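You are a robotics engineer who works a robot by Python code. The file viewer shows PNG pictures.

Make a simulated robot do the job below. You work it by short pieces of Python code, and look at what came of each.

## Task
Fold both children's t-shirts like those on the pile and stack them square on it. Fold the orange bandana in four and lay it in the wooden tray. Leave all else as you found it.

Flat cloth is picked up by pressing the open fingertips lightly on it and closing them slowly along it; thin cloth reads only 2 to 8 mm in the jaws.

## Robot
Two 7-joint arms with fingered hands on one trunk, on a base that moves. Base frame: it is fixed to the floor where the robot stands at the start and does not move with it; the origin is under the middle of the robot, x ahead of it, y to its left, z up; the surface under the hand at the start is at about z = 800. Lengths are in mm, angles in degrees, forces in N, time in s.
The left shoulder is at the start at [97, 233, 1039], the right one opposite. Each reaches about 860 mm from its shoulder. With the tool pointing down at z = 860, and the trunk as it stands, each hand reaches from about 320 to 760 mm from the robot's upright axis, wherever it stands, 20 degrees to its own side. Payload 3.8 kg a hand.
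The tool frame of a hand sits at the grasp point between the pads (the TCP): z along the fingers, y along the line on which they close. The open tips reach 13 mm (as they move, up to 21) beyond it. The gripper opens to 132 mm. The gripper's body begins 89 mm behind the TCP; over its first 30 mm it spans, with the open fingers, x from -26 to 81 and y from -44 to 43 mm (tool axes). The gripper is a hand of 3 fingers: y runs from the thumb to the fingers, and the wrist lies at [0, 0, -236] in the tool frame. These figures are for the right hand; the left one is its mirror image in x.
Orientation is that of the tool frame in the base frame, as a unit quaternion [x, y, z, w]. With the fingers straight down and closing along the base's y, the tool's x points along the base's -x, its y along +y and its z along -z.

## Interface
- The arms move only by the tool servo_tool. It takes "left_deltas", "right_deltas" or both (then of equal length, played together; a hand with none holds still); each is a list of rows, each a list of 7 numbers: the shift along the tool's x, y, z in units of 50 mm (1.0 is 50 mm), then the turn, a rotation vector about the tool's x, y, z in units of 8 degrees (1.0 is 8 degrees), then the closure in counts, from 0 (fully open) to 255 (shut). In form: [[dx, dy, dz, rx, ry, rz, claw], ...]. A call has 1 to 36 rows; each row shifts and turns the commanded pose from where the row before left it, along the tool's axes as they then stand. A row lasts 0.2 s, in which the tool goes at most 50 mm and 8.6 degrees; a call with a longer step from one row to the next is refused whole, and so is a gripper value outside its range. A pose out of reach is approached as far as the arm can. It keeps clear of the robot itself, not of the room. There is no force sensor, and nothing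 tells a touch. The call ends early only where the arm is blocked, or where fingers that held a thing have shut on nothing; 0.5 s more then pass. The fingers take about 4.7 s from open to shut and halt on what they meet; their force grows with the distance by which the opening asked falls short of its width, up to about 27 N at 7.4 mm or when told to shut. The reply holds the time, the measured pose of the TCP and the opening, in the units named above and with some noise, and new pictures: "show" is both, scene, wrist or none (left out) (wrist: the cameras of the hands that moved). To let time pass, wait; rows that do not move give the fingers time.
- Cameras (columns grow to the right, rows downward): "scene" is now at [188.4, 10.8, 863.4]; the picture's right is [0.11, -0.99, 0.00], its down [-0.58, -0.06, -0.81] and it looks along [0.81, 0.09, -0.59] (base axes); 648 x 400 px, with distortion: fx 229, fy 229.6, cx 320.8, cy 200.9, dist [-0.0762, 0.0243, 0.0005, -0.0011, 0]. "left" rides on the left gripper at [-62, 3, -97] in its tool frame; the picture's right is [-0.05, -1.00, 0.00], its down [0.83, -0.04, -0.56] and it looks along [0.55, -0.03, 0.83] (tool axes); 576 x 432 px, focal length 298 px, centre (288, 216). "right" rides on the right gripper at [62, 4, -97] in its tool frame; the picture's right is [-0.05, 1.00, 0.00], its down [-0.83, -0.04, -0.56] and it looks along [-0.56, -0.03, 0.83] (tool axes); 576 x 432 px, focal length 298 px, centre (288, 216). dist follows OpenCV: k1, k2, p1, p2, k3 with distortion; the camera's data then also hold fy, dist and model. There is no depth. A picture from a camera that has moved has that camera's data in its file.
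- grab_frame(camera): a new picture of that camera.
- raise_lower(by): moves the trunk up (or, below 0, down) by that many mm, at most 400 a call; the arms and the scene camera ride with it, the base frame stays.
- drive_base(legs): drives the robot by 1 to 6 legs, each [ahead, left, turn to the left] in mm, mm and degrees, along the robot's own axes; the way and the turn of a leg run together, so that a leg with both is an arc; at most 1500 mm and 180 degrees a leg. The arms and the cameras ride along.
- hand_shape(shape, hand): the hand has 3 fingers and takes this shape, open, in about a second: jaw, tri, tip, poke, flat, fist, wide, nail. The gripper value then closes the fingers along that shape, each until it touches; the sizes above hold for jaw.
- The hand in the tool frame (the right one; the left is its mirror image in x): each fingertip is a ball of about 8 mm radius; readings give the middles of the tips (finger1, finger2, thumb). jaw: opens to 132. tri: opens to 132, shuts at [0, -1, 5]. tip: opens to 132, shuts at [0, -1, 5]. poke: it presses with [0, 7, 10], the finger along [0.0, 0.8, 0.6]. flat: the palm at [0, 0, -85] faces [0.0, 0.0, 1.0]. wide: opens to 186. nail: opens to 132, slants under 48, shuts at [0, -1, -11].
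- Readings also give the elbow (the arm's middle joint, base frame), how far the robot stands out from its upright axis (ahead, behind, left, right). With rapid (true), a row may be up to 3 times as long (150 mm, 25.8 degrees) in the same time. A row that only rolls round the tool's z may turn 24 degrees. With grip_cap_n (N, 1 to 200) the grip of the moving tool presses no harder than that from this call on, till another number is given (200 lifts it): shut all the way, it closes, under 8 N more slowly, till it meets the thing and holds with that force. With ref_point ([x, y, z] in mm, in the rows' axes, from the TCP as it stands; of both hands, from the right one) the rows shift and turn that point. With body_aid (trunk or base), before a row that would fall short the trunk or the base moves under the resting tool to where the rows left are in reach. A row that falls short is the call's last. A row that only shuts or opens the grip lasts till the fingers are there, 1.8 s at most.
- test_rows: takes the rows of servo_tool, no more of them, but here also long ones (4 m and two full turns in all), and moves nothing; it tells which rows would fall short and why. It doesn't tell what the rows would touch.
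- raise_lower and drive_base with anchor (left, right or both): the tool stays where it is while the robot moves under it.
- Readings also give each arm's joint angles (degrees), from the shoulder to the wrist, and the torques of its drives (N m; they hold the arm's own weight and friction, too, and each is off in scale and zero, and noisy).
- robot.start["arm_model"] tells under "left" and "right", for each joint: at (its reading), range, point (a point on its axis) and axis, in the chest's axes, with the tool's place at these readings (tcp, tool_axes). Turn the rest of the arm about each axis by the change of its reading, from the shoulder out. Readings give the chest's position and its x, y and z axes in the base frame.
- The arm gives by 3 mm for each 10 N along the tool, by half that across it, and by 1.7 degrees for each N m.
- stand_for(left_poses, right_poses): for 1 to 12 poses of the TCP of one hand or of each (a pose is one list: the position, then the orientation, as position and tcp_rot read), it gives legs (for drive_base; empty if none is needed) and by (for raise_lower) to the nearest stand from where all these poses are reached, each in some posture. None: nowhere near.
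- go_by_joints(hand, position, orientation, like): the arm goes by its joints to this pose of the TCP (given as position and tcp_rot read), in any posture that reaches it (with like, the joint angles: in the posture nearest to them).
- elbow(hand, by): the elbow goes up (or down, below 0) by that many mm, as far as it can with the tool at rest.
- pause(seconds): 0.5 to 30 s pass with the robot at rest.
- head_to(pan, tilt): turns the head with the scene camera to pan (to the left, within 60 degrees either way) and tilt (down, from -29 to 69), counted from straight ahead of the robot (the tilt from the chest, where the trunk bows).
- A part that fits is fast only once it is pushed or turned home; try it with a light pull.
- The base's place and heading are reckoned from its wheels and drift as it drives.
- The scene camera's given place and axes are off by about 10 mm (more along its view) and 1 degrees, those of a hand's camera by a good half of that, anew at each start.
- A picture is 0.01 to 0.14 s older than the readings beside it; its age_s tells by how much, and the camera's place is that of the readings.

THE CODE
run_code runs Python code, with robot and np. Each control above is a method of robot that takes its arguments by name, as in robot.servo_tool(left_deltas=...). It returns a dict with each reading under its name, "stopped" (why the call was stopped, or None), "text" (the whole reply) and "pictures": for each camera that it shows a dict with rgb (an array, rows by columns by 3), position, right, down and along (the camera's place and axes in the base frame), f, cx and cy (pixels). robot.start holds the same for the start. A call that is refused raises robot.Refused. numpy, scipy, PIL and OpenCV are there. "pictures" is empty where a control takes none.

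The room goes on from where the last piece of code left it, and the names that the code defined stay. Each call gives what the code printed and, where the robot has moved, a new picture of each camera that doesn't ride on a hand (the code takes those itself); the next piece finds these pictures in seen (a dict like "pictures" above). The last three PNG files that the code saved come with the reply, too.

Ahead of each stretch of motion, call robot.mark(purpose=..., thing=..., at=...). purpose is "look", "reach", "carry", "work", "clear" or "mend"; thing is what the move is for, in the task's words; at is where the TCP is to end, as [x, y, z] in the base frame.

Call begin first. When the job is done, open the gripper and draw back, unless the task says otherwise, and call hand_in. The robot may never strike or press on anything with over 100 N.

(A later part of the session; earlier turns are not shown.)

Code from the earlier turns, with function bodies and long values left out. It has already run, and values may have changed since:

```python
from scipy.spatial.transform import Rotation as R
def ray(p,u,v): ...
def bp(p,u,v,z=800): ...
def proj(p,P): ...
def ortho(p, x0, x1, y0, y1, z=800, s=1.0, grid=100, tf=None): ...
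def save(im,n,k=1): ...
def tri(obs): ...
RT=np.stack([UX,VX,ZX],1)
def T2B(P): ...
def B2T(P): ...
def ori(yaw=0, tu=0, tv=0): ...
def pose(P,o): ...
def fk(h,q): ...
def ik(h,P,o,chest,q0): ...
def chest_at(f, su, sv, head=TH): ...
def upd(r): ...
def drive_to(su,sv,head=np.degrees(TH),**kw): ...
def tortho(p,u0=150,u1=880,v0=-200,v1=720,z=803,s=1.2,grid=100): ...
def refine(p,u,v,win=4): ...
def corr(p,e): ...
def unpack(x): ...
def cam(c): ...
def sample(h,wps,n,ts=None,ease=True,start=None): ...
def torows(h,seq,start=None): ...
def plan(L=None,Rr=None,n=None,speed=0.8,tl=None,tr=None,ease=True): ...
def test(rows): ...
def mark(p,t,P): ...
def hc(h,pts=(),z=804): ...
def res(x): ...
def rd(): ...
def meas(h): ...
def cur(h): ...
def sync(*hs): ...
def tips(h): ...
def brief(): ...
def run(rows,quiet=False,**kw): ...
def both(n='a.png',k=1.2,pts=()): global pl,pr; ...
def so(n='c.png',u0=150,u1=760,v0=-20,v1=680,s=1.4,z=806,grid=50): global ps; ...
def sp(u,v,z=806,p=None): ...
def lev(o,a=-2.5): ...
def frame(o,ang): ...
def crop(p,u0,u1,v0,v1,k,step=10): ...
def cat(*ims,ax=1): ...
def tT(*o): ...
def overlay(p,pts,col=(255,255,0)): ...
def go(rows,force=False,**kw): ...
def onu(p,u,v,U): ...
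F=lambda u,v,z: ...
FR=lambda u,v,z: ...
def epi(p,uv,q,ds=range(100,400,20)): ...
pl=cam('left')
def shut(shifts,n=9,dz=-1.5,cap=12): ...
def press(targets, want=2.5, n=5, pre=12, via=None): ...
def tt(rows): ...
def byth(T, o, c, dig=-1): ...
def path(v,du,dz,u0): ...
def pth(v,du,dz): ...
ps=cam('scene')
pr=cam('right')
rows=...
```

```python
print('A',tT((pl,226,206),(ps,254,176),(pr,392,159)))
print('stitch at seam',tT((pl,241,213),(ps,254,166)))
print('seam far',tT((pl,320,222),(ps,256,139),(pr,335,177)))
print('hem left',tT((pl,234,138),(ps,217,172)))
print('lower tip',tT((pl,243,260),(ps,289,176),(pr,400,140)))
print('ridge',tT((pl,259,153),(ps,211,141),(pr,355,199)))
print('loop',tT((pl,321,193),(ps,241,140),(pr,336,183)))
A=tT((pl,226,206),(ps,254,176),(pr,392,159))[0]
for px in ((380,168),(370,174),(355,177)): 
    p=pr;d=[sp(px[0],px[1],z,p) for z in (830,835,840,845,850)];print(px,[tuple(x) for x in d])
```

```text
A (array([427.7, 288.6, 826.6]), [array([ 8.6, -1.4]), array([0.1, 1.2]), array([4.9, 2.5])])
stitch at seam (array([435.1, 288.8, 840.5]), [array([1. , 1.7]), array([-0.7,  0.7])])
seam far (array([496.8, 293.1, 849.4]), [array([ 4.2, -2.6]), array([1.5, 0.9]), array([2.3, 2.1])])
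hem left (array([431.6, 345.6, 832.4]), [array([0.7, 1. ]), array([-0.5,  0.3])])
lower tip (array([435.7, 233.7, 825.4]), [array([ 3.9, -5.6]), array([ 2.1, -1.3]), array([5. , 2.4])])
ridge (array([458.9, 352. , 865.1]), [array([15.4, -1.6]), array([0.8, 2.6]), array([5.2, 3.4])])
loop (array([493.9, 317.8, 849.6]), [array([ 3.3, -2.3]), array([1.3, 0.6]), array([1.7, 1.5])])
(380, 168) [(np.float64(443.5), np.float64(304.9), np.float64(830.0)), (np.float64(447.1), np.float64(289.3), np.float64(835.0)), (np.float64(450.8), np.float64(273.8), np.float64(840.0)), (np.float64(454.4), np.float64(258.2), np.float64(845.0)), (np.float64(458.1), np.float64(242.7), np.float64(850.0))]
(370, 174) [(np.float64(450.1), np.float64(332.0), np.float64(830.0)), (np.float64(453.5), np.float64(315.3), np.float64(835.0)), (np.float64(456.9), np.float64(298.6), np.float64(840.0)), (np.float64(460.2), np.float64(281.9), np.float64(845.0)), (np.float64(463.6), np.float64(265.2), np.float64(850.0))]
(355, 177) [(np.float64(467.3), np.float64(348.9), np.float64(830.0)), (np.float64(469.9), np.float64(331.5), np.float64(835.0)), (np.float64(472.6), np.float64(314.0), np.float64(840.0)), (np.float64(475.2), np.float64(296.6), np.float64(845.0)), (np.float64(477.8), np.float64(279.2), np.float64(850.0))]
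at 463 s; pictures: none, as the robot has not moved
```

```python
print([sp(226,206,z,pl) for z in (825,835)],[sp(241,213,z,pl) for z in (835,842)])
o=ori(0,43,0)
mark('reach','pink t-shirt',[441,295,848])
L=[([450,320,915],ori(45,20,0),178),byth([441,268,862],o,178),byth([441,270,838],o,178)]
rows=plan(L=L,speed=1.0);print(len(rows['left']),tt(rows))
go(rows)
print(tips('left').round(1))
both('w.png')
```

```text
[array([420.4, 285.9, 825. ]), array([422.4, 292.6, 835. ])] [array([433.6, 286.4, 835. ]), array([434.6, 291.4, 842. ])]
17 OK
left [440.9 287.5 861.4] off [-0.1  0.1  0.4] 0.5 gap 38.7 q [  98.    9. -110.   59.  -88.   98.  -23.]
right [533.4  52.9 926.1] off [0.  0.  0.3] 0.1 gap 74.1 q [ 70.  54. -67.  69. -51.  58.  11.]
base [-37. 187.] -20.6 stopped None t 466.5
[[453.3 312.  876.8]
 [428.7 312.4 876.8]
 [440.4 268.5 838.6]]
at 467 s; pictures: scene, w.png
```

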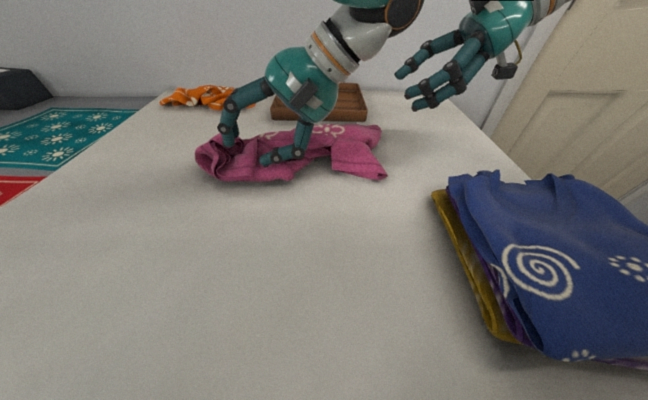

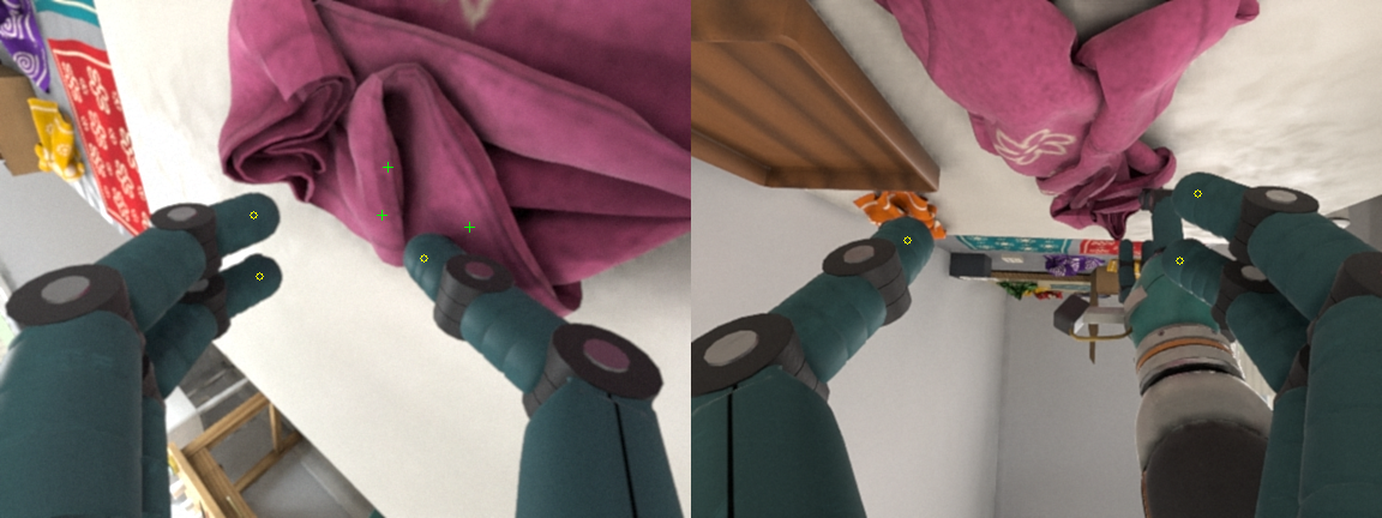

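```python
L=[byth([443,273,827],o,180),byth([443,296,826],o,190)]
go(plan(L=L,n=6))
print(tips('left').round(1))
both('w.png')
```

```text
left [442.8 311.2 847.3] off [-0.2  0.1  0.4] 0.4 gap 33.0 q [  97.   12. -111.   62.  -89.   96.  -22.]
right [533.4  52.7 925.8] off [-0.1 -0.1  0. ] 0.0 gap 74.1 q [ 70.  54. -67.  69. -51.  58.  11.]
base [-37. 187.] -20.6 stopped None t 468.2
[[454.3 333.5 859.6]
 [430.3 333.  861.5]
 [442.5 294.9 826.6]]
at 468 s; pictures: scene, w.png
```

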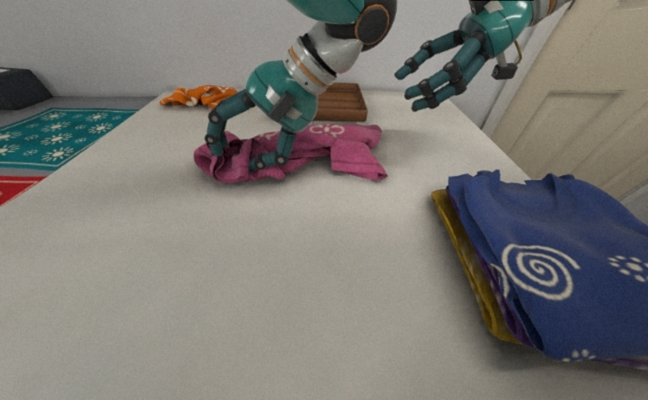

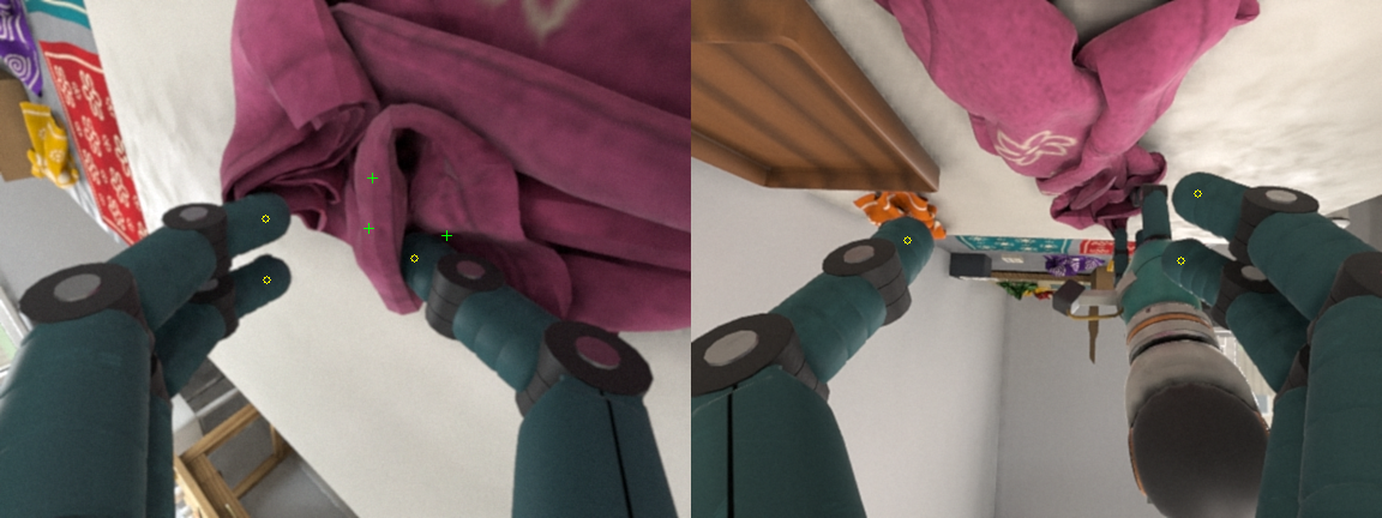

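```python
w=byth([443,304,823],o,246)
go(plan(L=[w,(w[0],o,255)],n=7,tl=[0.8,1],ease=False),grip_cap_n=15)
mark('carry','pink t-shirt',[440,340,930])
go(plan(L=[([443,312,865],ori(0,36,0)),([440,335,930],ori(0,12,0))],speed=0.7))
both('w.png')
```

```text
left [442.  309.1 834.4] off [-1.   0.6  0.4] 0.4 gap 2.7 q [  96.   11. -111.   60.  -89.   96.  -22.]
right [533.4  52.9 925.9] off [0.  0.  0.1] 0.0 gap 74.1 q [ 70.  54. -67.  69. -51.  58.  11.]
base [-37. 187.] -20.6 stopped None t 471.2
left [439.9 335.7 930.2] off [-0.1  0.7  0.2] 0.5 gap 2.4 q [103.  44. -99.  91. -82.  80. -25.]
right [533.4  52.9 925.9] off [0.  0.  0.1] 0.0 gap 74.1 q [ 70.  54. -67.  69. -51.  58.  11.]
base [-37. 187.] -20.6 stopped None t 473.7
at 474 s; pictures: scene, w.png
```

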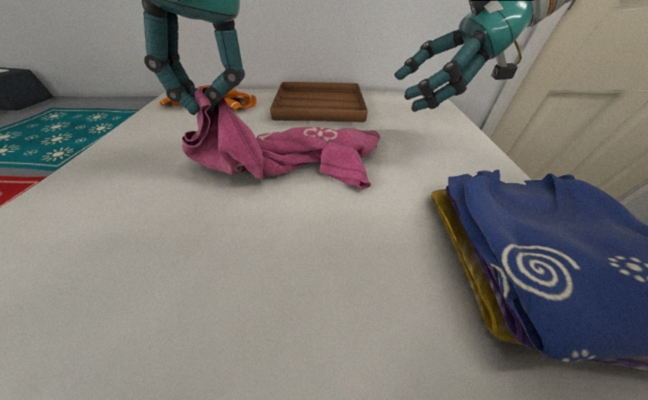

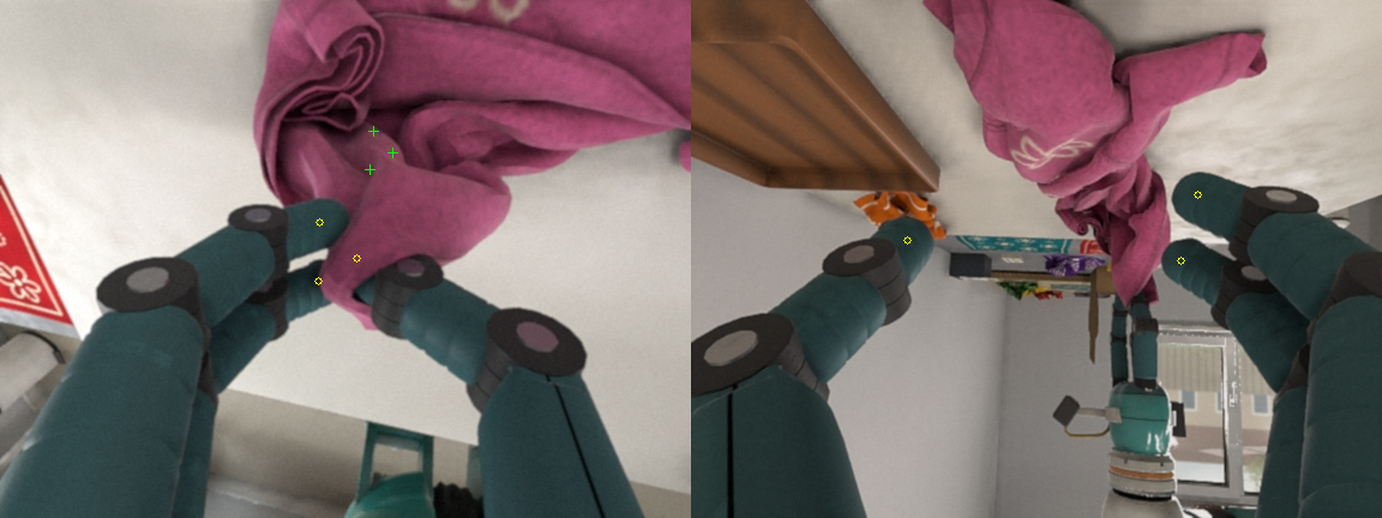

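```python
mark('carry','pink t-shirt',[410,400,1140])
L=[([430,365,1030],ori(45,-5,-8)),([410,400,1140],ori(90,-15,-15))]
Rr=[([440,190,940],ori(90,52,0),110)]
rows=plan(L=L,Rr=Rr,speed=0.7);go(rows)
both('w.png');save(np.rot90(crop(pr,130,450,20,430,3),2).copy(),'a.png')
```

```text
left [ 412.7  400.9 1141. ] off [2.7 0.9 1. ] 0.4 gap 2.4 q [116.  84. -88. 112. -66.  71.  51.]
right [440.3 190.1 944.3] off [0.3 0.1 4.3] 0.6 gap 74.1 q [ 74.  53. -73.  95. -59.  40.  36.]
base [-37. 187.] -20.6 stopped None t 479.4
at 480 s; pictures: scene, w.png, a.png
```

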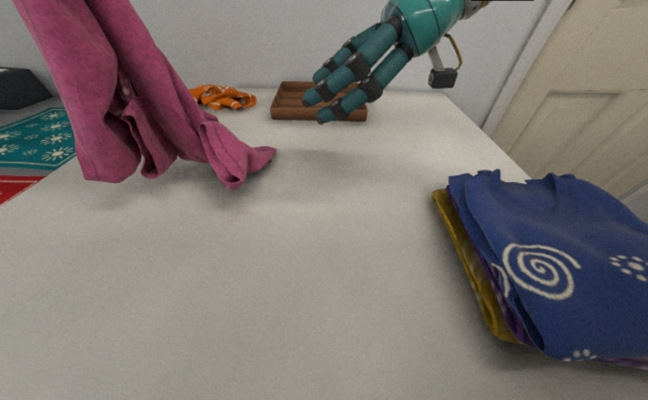

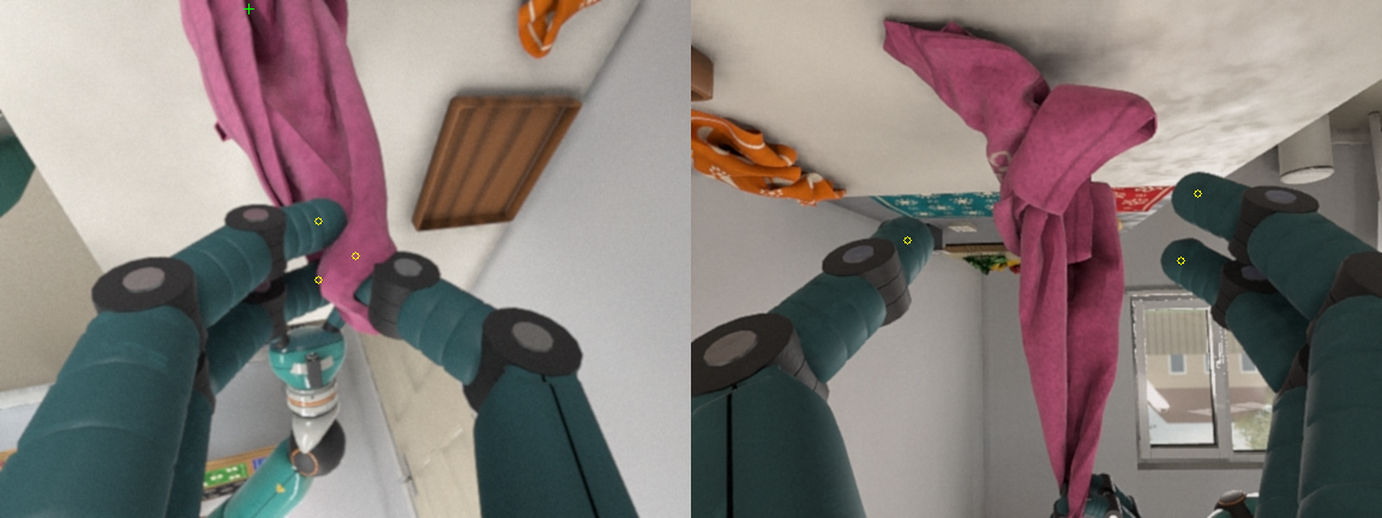

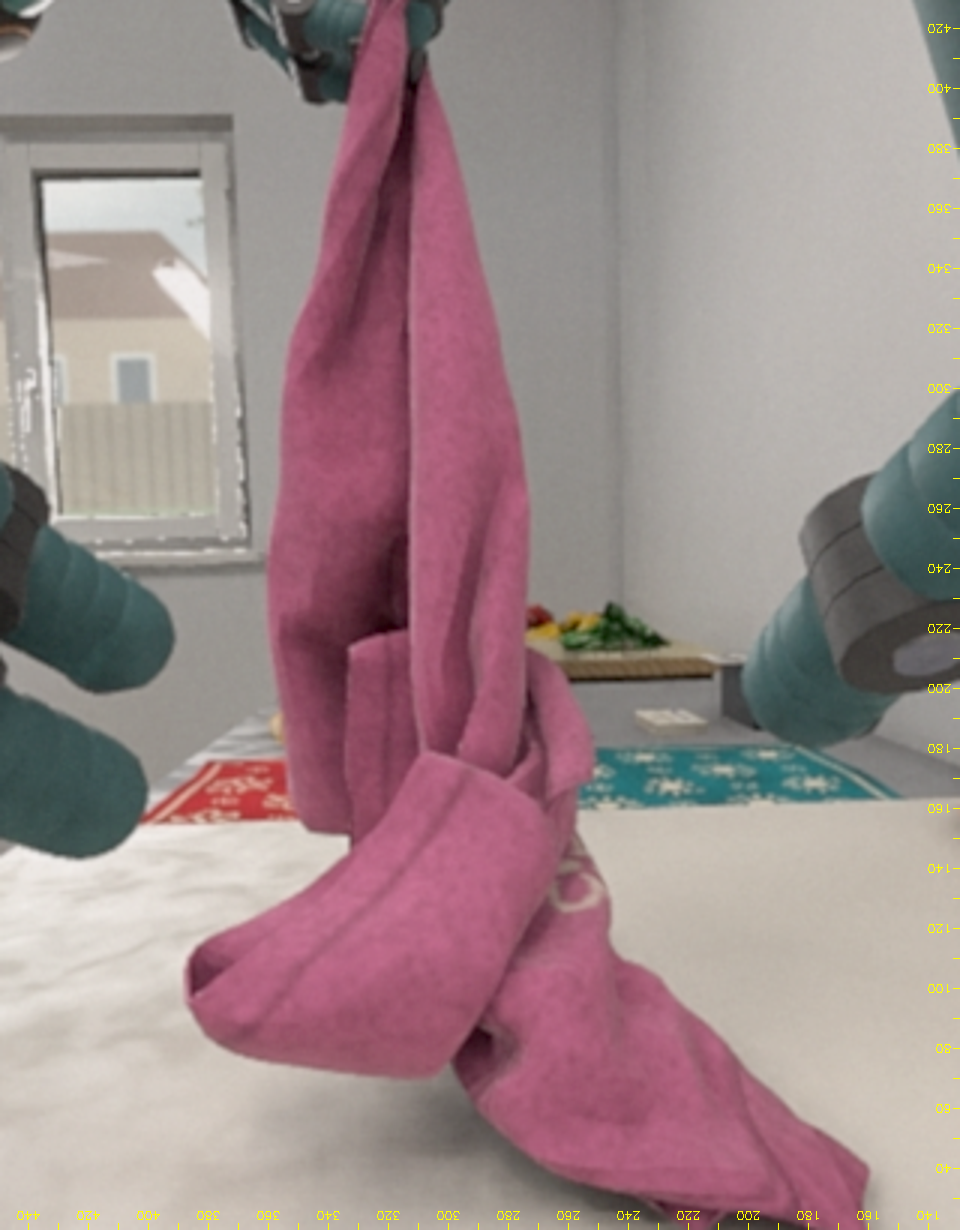

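```python
sync();ps=cam('scene')
save(crop(ps,10,290,0,200,5),'c.png');save(crop(pl,140,340,0,290,4),'a.png')
```

```text
at 481 s; pictures: c.png, a.png
```

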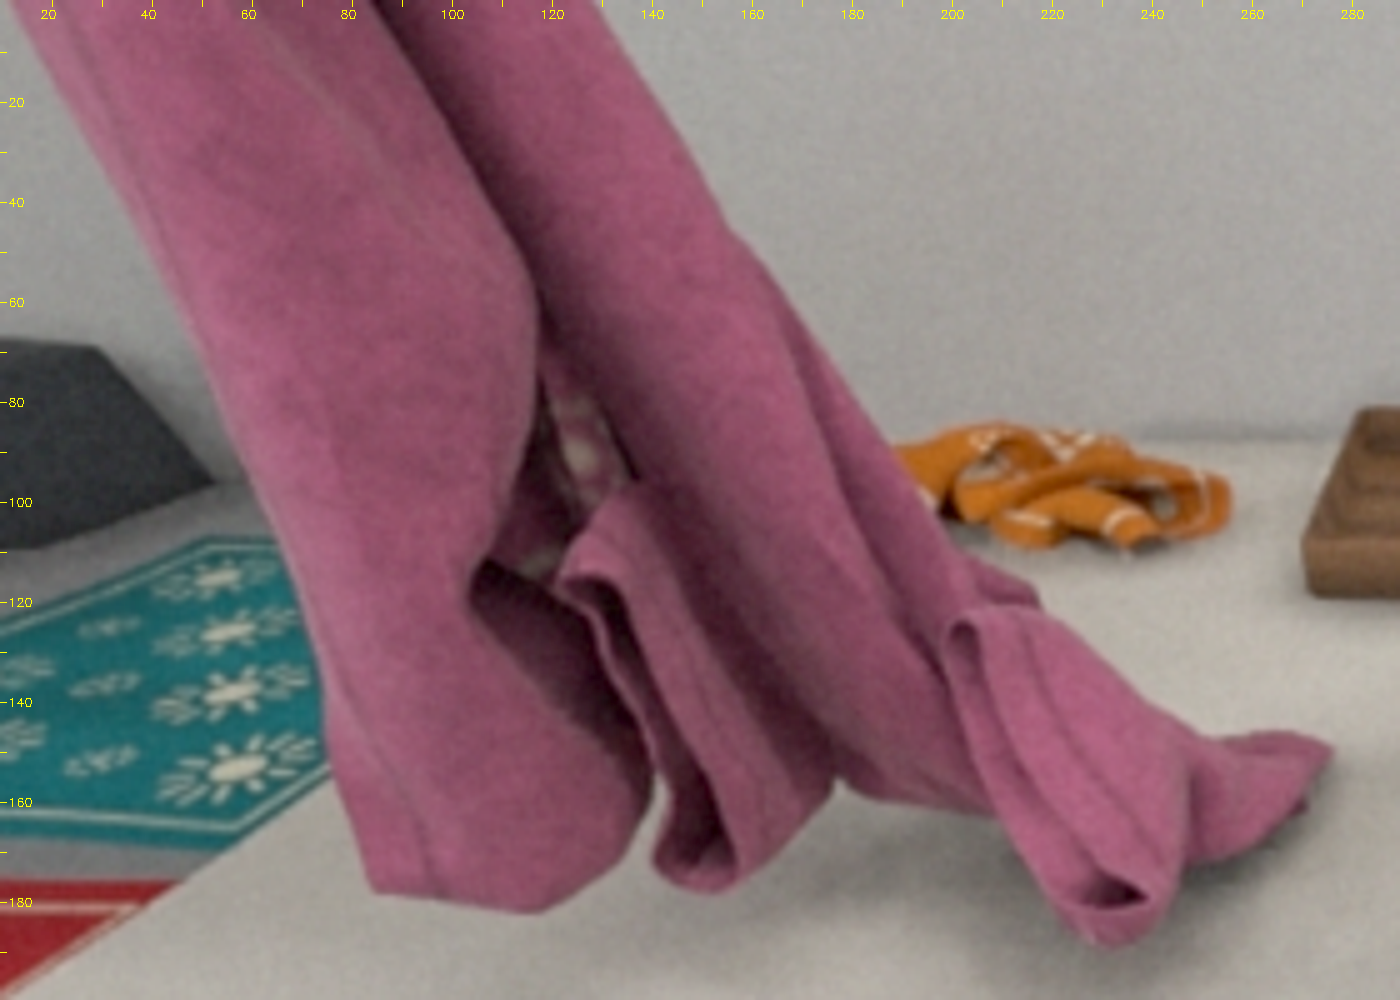

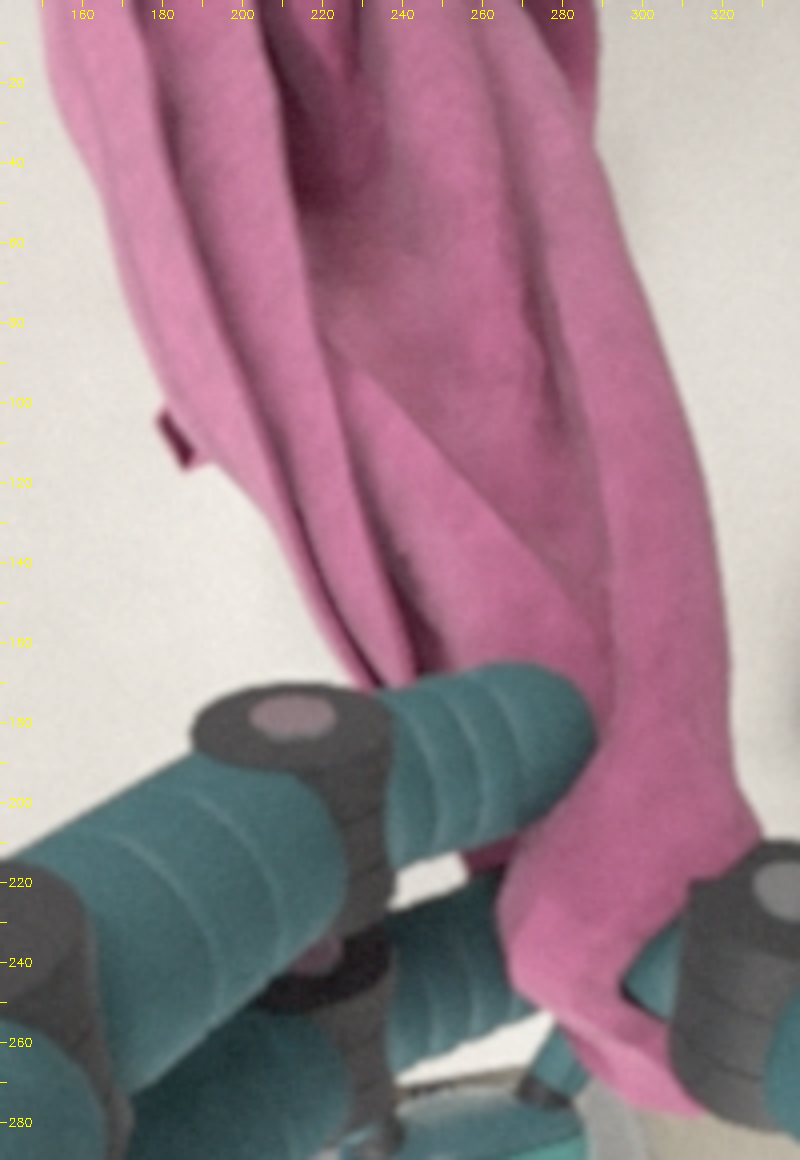

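```python
pr=cam('right');pl=cam('left');ps=cam('scene')
save(np.rot90(crop(pr,270,380,110,260,8),2).copy(),'a.png')
print('B',tT((ps,85,178),(pr,348,152)))
print('B2',tT((ps,116,182),(pr,333,151)))
print('hem up',[ (y,tT((ps,x,y),(pr,a,b))) for x,y,a,b in((75,150,355,185),(62,95,360,230))])
```

```text
B (array([375.7, 489.1, 851.2]), [array([6.7, 8.5]), array([-3. ,  8.7])])
B2 (array([394.1, 473.2, 842.4]), [array([0.3, 0.5]), array([-0.3,  0.6])])
hem up [(150, (array([370.8, 464.3, 899.3]), [array([5.5, 8. ]), array([-2.3,  6.9])])), (95, (array([371.8, 432.4, 958.5]), [array([ 6.2, 10.5]), array([-1.9,  7.4])]))]
at 481 s; pictures: a.png
```

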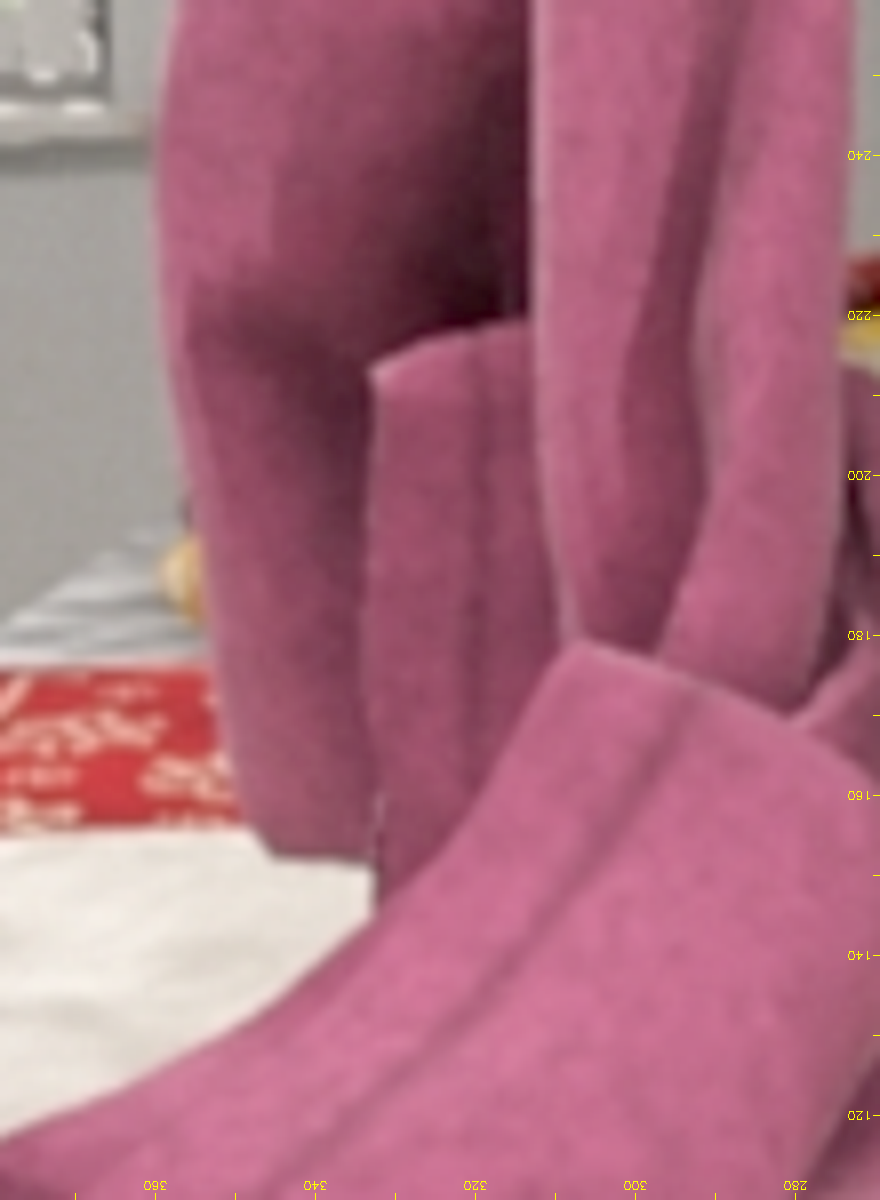

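```python
mark('carry','pink t-shirt',[420,330,1345])
for tu,tv in ((-40,-35),(-45,-45),(-30,-55)):
    rows=plan(L=[([420,350,1250],ori(90,tu*0.7,tv*0.7)),([420,330,1345],ori(90,tu,tv))],Rr=[([400,110,1010],ori(90,55,-10),130)],speed=0.6)
    s=tt(rows);print(s)
    if s=='OK':break
go(rows)
upd(robot.head_to(pan=18,tilt=8))
ps=cam('scene');both('w.png')
```

```text
OK
left [ 421.7  329.3 1344.5] off [ 1.7 -0.7 -0.5] 0.3 gap 2.4 q [124.  86. -76. 106. -58.  58.  53.]
right [ 401.5  109.6 1011.4] off [ 1.5 -0.4  1.4] 0.3 gap 64.8 q [ 69.  74. -66. 115. -58.  34.  35.]
base [-37. 187.] -20.6 stopped None t 484.1
at 486 s; pictures: scene, w.png
```

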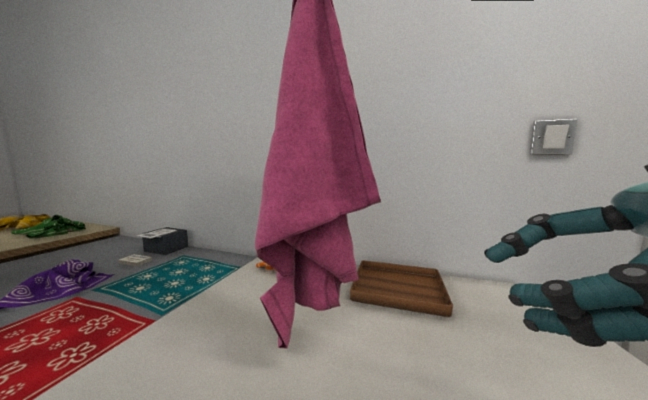

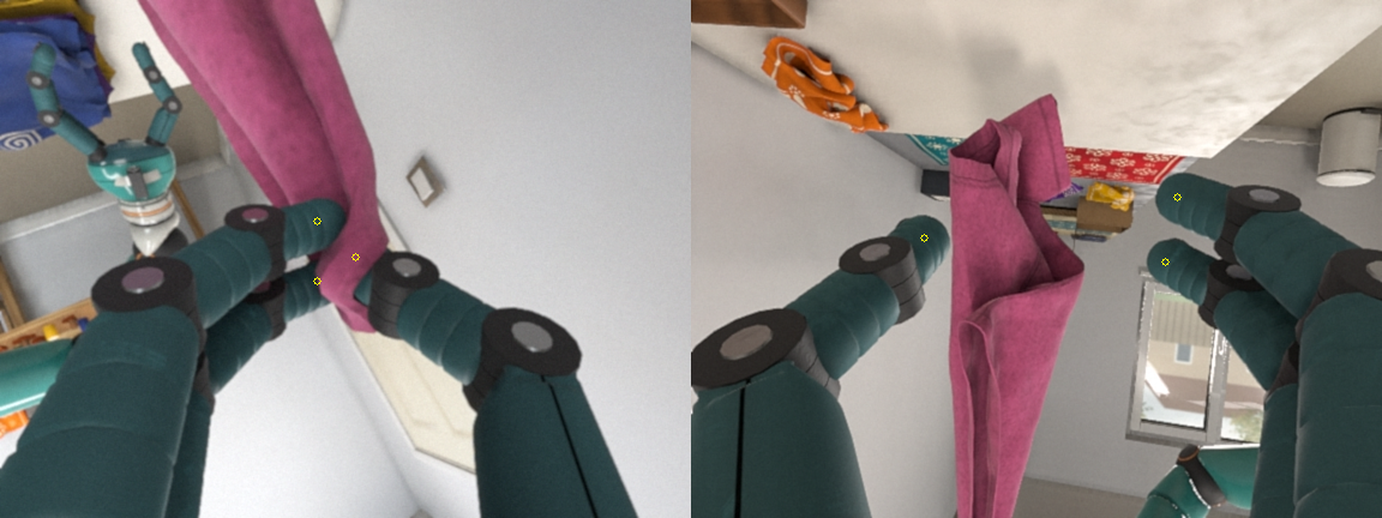

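```python
sync()
ps=cam('scene');pr=cam('right')
save(cat(crop(ps,230,400,0,360,3),np.rot90(crop(pr,190,350,70,432,3),2).copy()),'a.png')
```

```text
at 486 s; pictures: a.png
```

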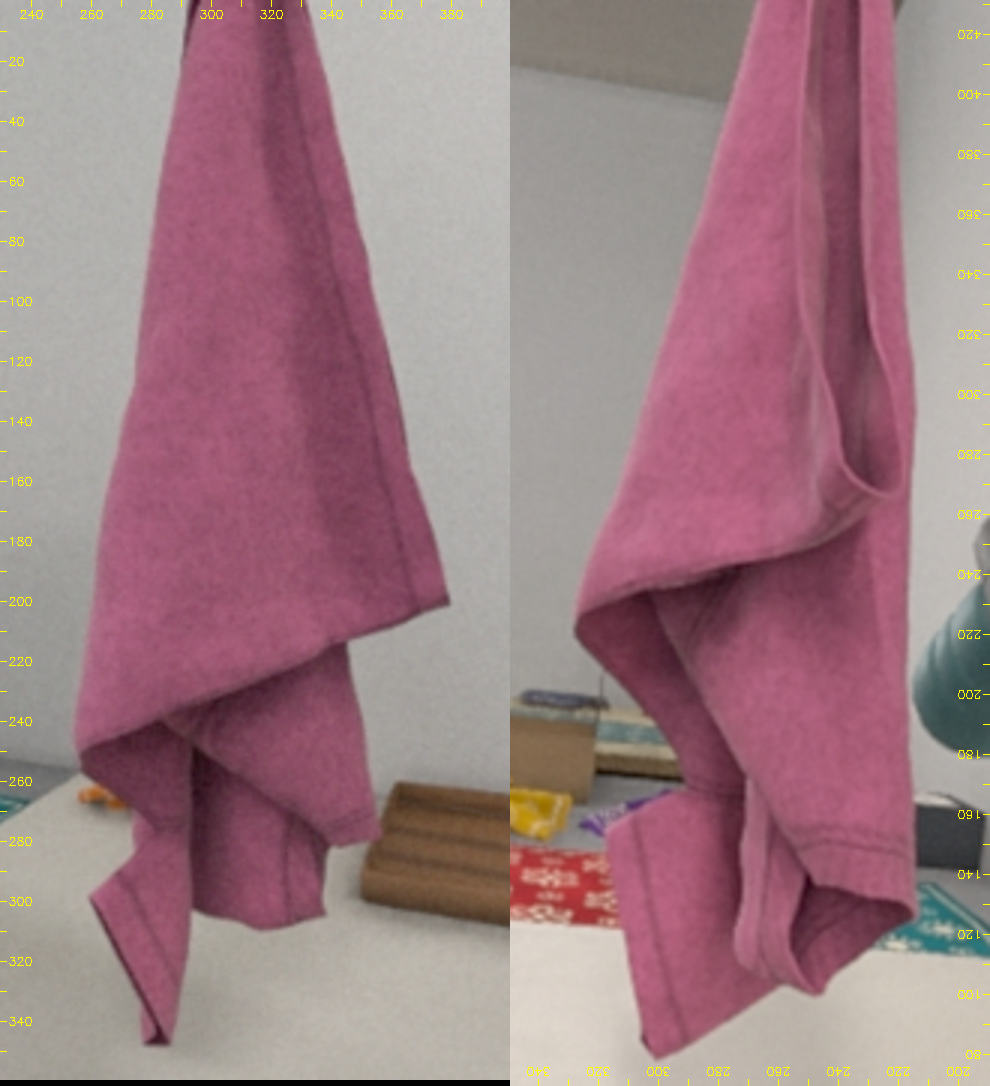

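```python
print('B',tT((ps,379,201),(pr,222,266)))
print('seam',tT((ps,345,213),(pr,250,249)),tT((ps,256,250),(pr,327,222)))
print('hem',tT((ps,366,155),(pr,216,305)))
print([ (a,b) for a,b in epi(ps,(379,201),pr,range(220,340,15))])
print(B2T(ps['position']),B2T(pr['position']))
```

```text
B (array([ 468.3,  237.1, 1065.6]), [array([-0.2,  0.8]), array([-0.4,  1.3])])
seam (array([ 455.4,  278.6, 1051.4]), [array([ 0.2, -0.7]), array([ 0.4, -0.9])]) (array([ 383. ,  366.7, 1016.1]), [array([ 0.2, -1. ]), array([ 0.5, -0.8])])
hem (array([ 477. ,  259.6, 1115.9]), [array([-2.6,  7.7]), array([-2.3, 12.1])])
[(array([ 384.,  233., 1078.]), array([321., 299.])), (array([ 398.,  233., 1076.]), array([303., 293.])), (array([ 413.,  234., 1074.]), array([285., 288.])), (array([ 428.,  235., 1072.]), array([267., 283.])), (array([ 443.,  236., 1070.]), array([250., 277.])), (array([ 458.,  236., 1068.]), array([233., 272.])), (array([ 473.,  237., 1066.]), array([216., 267.])), (array([ 488.,  238., 1064.]), array([200., 262.]))]
[ 165.8  222.2 1106.9] [ 392.1   -4.7 1017.7]
at 486 s; pictures: none, as the robot has not moved
```

```python
o=ori(83,70,0)
o=R.from_matrix(RT@R.from_euler('z',8,degrees=True).as_matrix()@RT.T)*ori(90,70,0)
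mark('reach','pink t-shirt',[463,262,1076])
go(plan(Rr=[([450,160,1075],o,140),([468,210,1092],o,150)],speed=0.8))
ps=cam('scene');both('w.png');print(tips('right').round(1))
```

```text
left [ 421.6  329.2 1344.6] off [0. 0. 0.] 0.0 gap 2.4 q [124.  86. -76. 106. -58.  58.  53.]
right [ 469.2  209.8 1091.3] off [ 1.2 -0.2 -0.7] 0.2 gap 54.6 q [ 75.  48. -57.  80. -38.  57.  21.]
base [-37. 187.] -20.6 stopped None t 488.8
[[ 434.3  205.4 1078.3]
 [ 433.7  213.8 1101.7]
 [ 505.1  218.7 1090.2]]
at 489 s; pictures: scene, w.png
```

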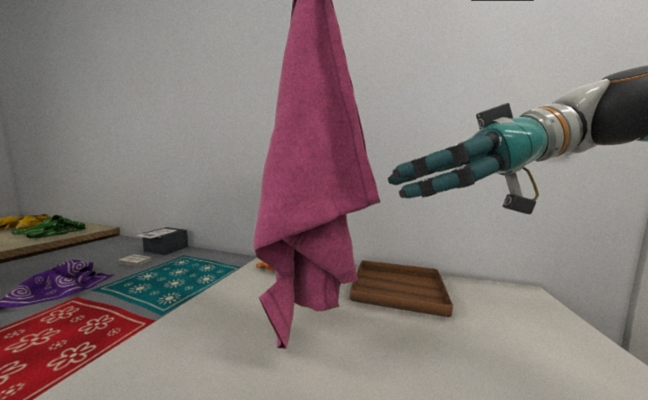

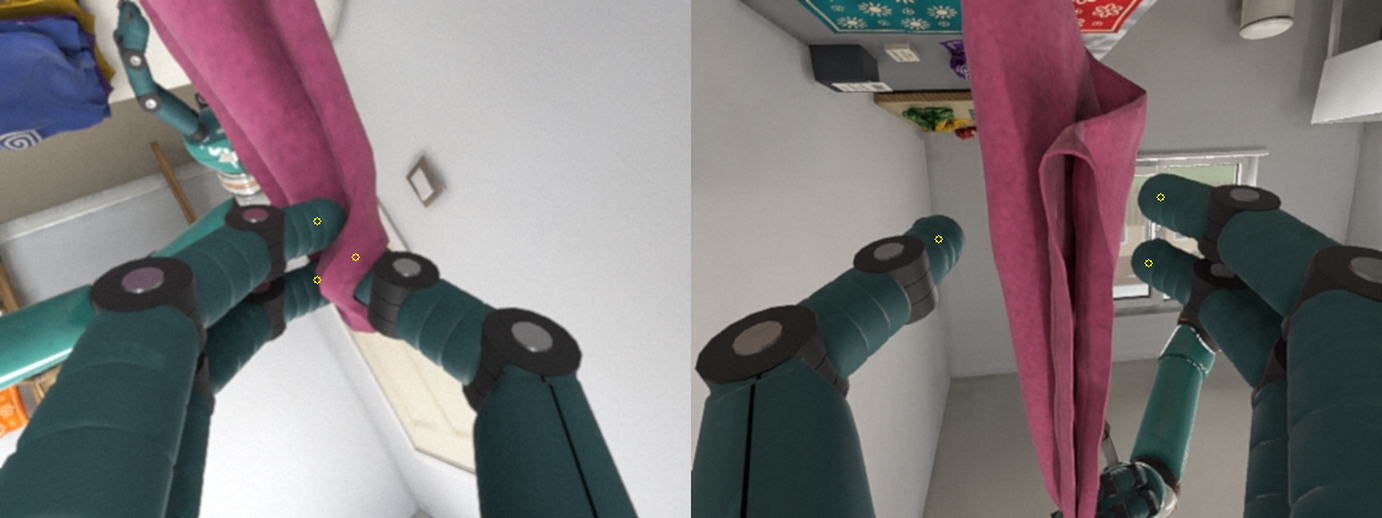

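```python
B=tT((ps,380,202),(pr,308,124));print(B)
B=B[0]
P=B+[-6,17,13]
go(plan(Rr=[(P,o,185),(P,o,255)],n=11,tr=[0.4,1],ease=False),grip_cap_n=15)
ps=cam('scene');both('w.png')
```

```text
(array([ 460.7,  235. , 1063.9]), [array([0.1, 2. ]), array([-0.7,  5.8])])
left [ 421.6  329.2 1344.6] off [0. 0. 0.] 0.0 gap 2.4 q [124.  86. -76. 106. -58.  58.  53.]
right [ 456.4  251.9 1075.7] off [ 1.7 -0.1 -1.2] 0.4 gap 6.3 q [ 76.  44. -60.  83. -40.  51.  23.]
base [-37. 187.] -20.6 stopped None t 492.8
at 493 s; pictures: scene, w.png
```

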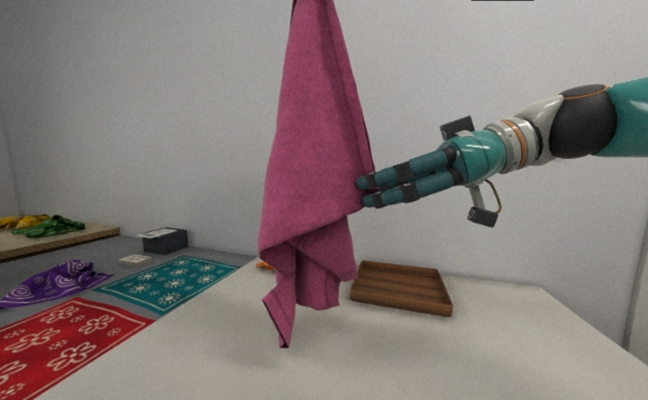

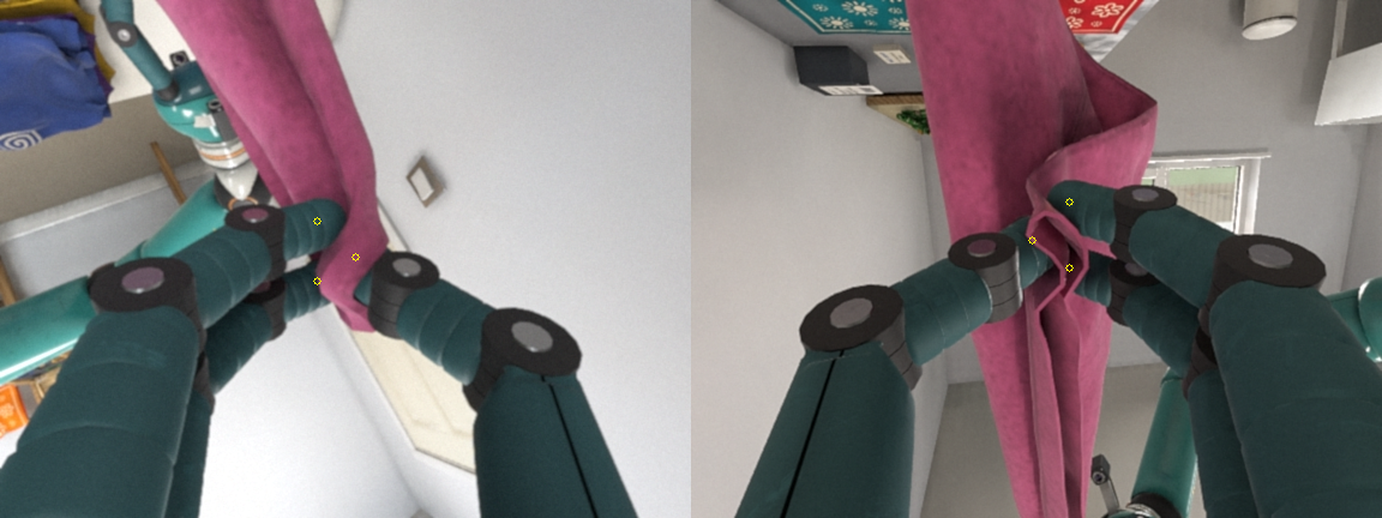

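```python
mark('carry','pink t-shirt',[425,75,1325])
L=[([421,335,1340],ori(90,-36,-35)),([421,350,1328],ori(90,-28,-35))]
Rr=[([440,125,1185],ori(90,52,-15)),([425,76,1325],ori(90,28,-35))]
rows=plan(L=L,Rr=Rr,speed=0.6,tl=[0.5,1],tr=[0.5,1]);go(rows)
upd(robot.head_to(pan=0,tilt=10))
ps=cam('scene');both('w.png')
```

```text
left [ 421.1  349.9 1327.8] off [ 0.1 -0.1 -0.2] 0.4 gap 2.4 q [127.  85. -78. 107. -65.  67.  56.]
right [ 427.    75.8 1323.6] off [ 2.  -0.2 -1.4] 0.2 gap 4.2 q [121.  77. -68. 107. -72.  70.  66.]
base [-37. 187.] -20.6 stopped None t 497.0
at 498 s; pictures: scene, w.png
```

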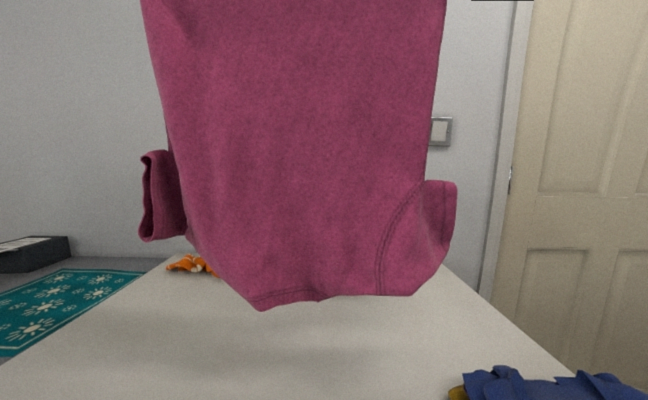

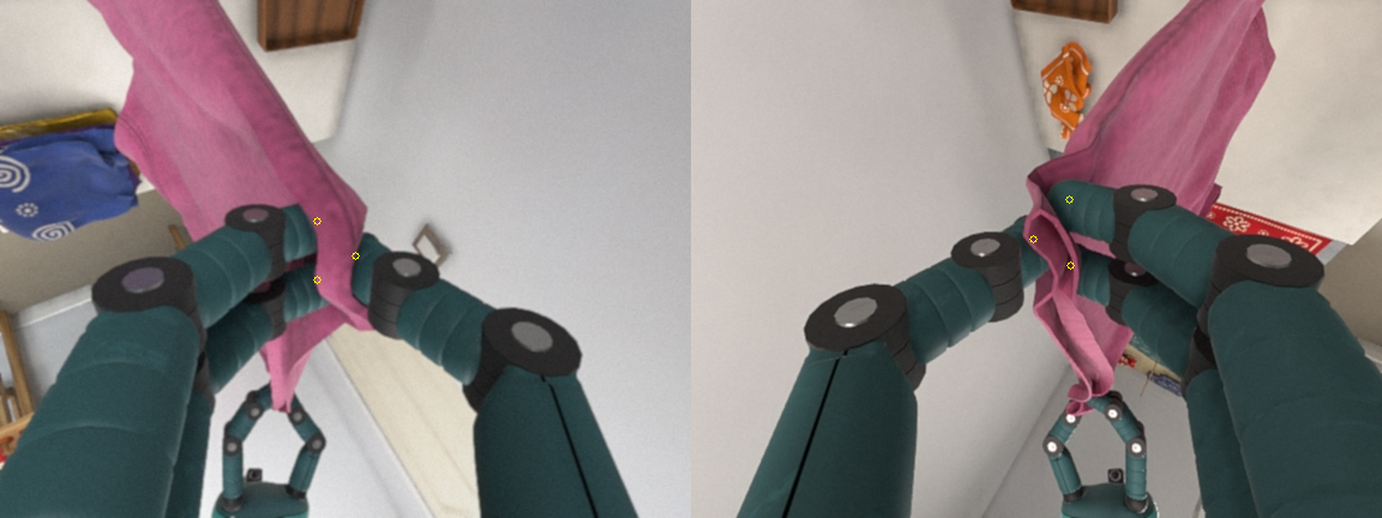

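```python
sync();ps=cam('scene')
save(crop(ps,120,480,0,330,4),'a.png')
print([onu(ps,x,y,420) for x,y in((260,311),(320,301),(412,296),(456,183),(425,180),(142,157),(142,240),(170,150),(142,0),(447,0))])
```

```text
[array([420., 263., 924.]), array([420., 190., 938.]), array([420.,  78., 944.]), array([ 420.,   39., 1082.]), array([ 420.,   75., 1085.]), array([ 420.,  386., 1108.]), array([ 420.,  399., 1013.]), array([ 420.,  354., 1115.]), array([ 420.,  369., 1262.]), array([ 420.,   64., 1266.])]
at 500 s; pictures: a.png
```

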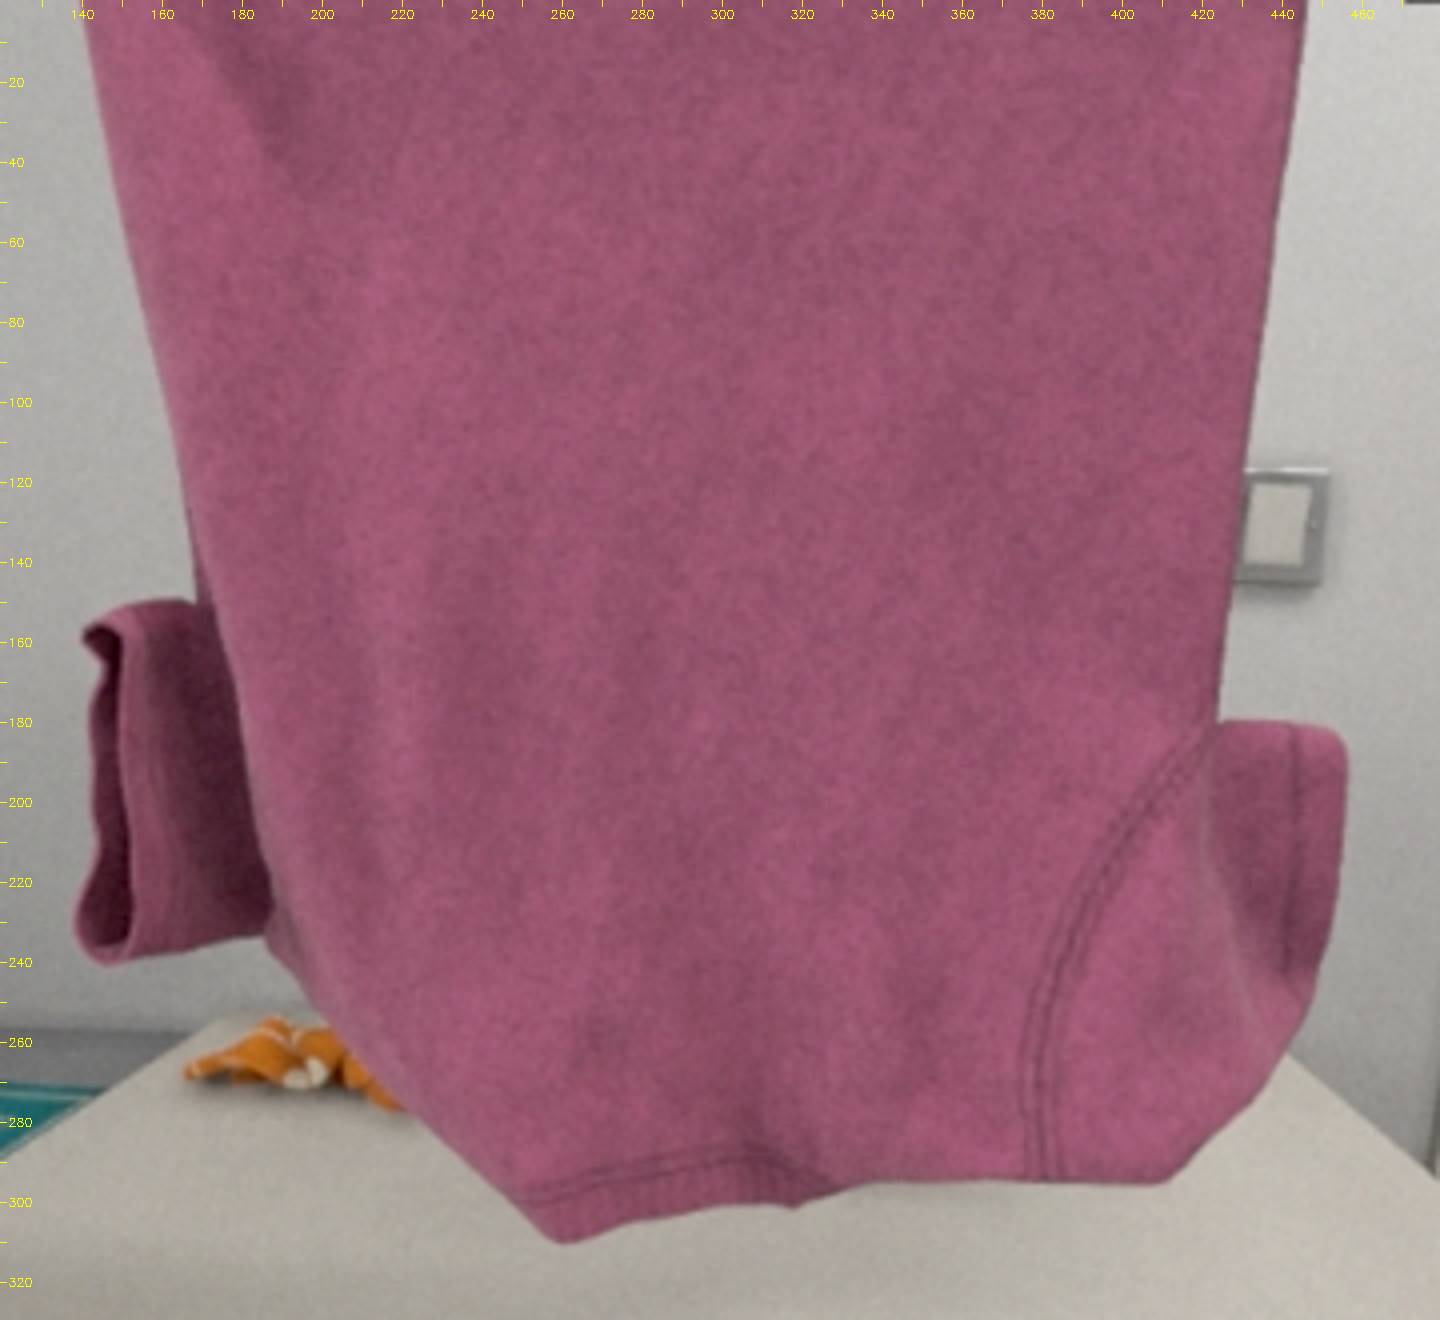

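```python
mark('carry','pink t-shirt',[128,509,1040])
drive_to(-165,362);sync();brief()
upd(robot.head_to(pan=0,tilt=45))
L=[([165,512,1290],ori(90,-28,-25)),([128,509,1200],ori(90,-26,-12)),([128,509,1040],ori(90,-24,0))]
Rr=[([170,230,1287],ori(90,28,-25)),([133,224,1197],ori(90,26,-12)),([133,224,1037],ori(90,24,0))]
rows=plan(L=L,Rr=Rr,speed=0.6);print(len(rows['left']),tt(rows))
```

```text
left [ 292.2  520.9 1328.4] off [0. 0. 0.] 0.0 gap 2.4 q [127.  85. -78. 106. -65.  67.  56.]
right [ 297.5  247.3 1324.1] off [0. 0. 0.] 0.0 gap 4.2 q [121.  77. -68. 107. -72.  70.  66.]
base [-163.  357.] -20.7 stopped None t 502.2
18 OK
at 504 s; pictures: scene
```

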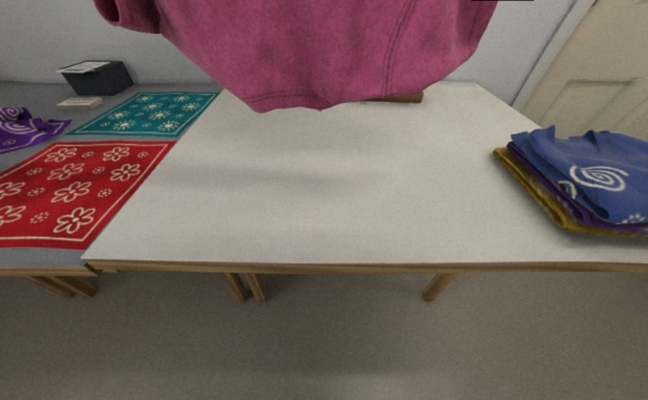

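```python
for U in (95,105,115,128):
    L=[([U+45,512,1300],ori(90,-28,-20)),([U,509,1220],ori(90,-26,-6)),([U,509,1030],ori(90,-24,4))]
    Rr=[([U+50,230,1297],ori(90,28,-20)),([U+5,224,1217],ori(90,26,-6)),([U+5,224,1027],ori(90,24,4))]
    rows=plan(L=L,Rr=Rr,speed=0.55);s=tt(rows);print(U,s)
    if s=='OK':break
mark('carry','pink t-shirt',[U,509,1030])
go(rows)
both('w.png')
```

```text
95 OK
left [  93.9  508.9 1034.9] off [-1.1 -0.1  4.9] 0.8 gap 2.4 q [107.  90. -92. 143. -63.  55.  66.]
right [  98.3  224.5 1031.7] off [-1.7  0.5  4.7] 0.7 gap 4.2 q [ 95.  87. -78. 143. -66.  58.  72.]
base [-164.  357.] -20.7 stopped None t 510.0
at 510 s; pictures: scene, w.png
```

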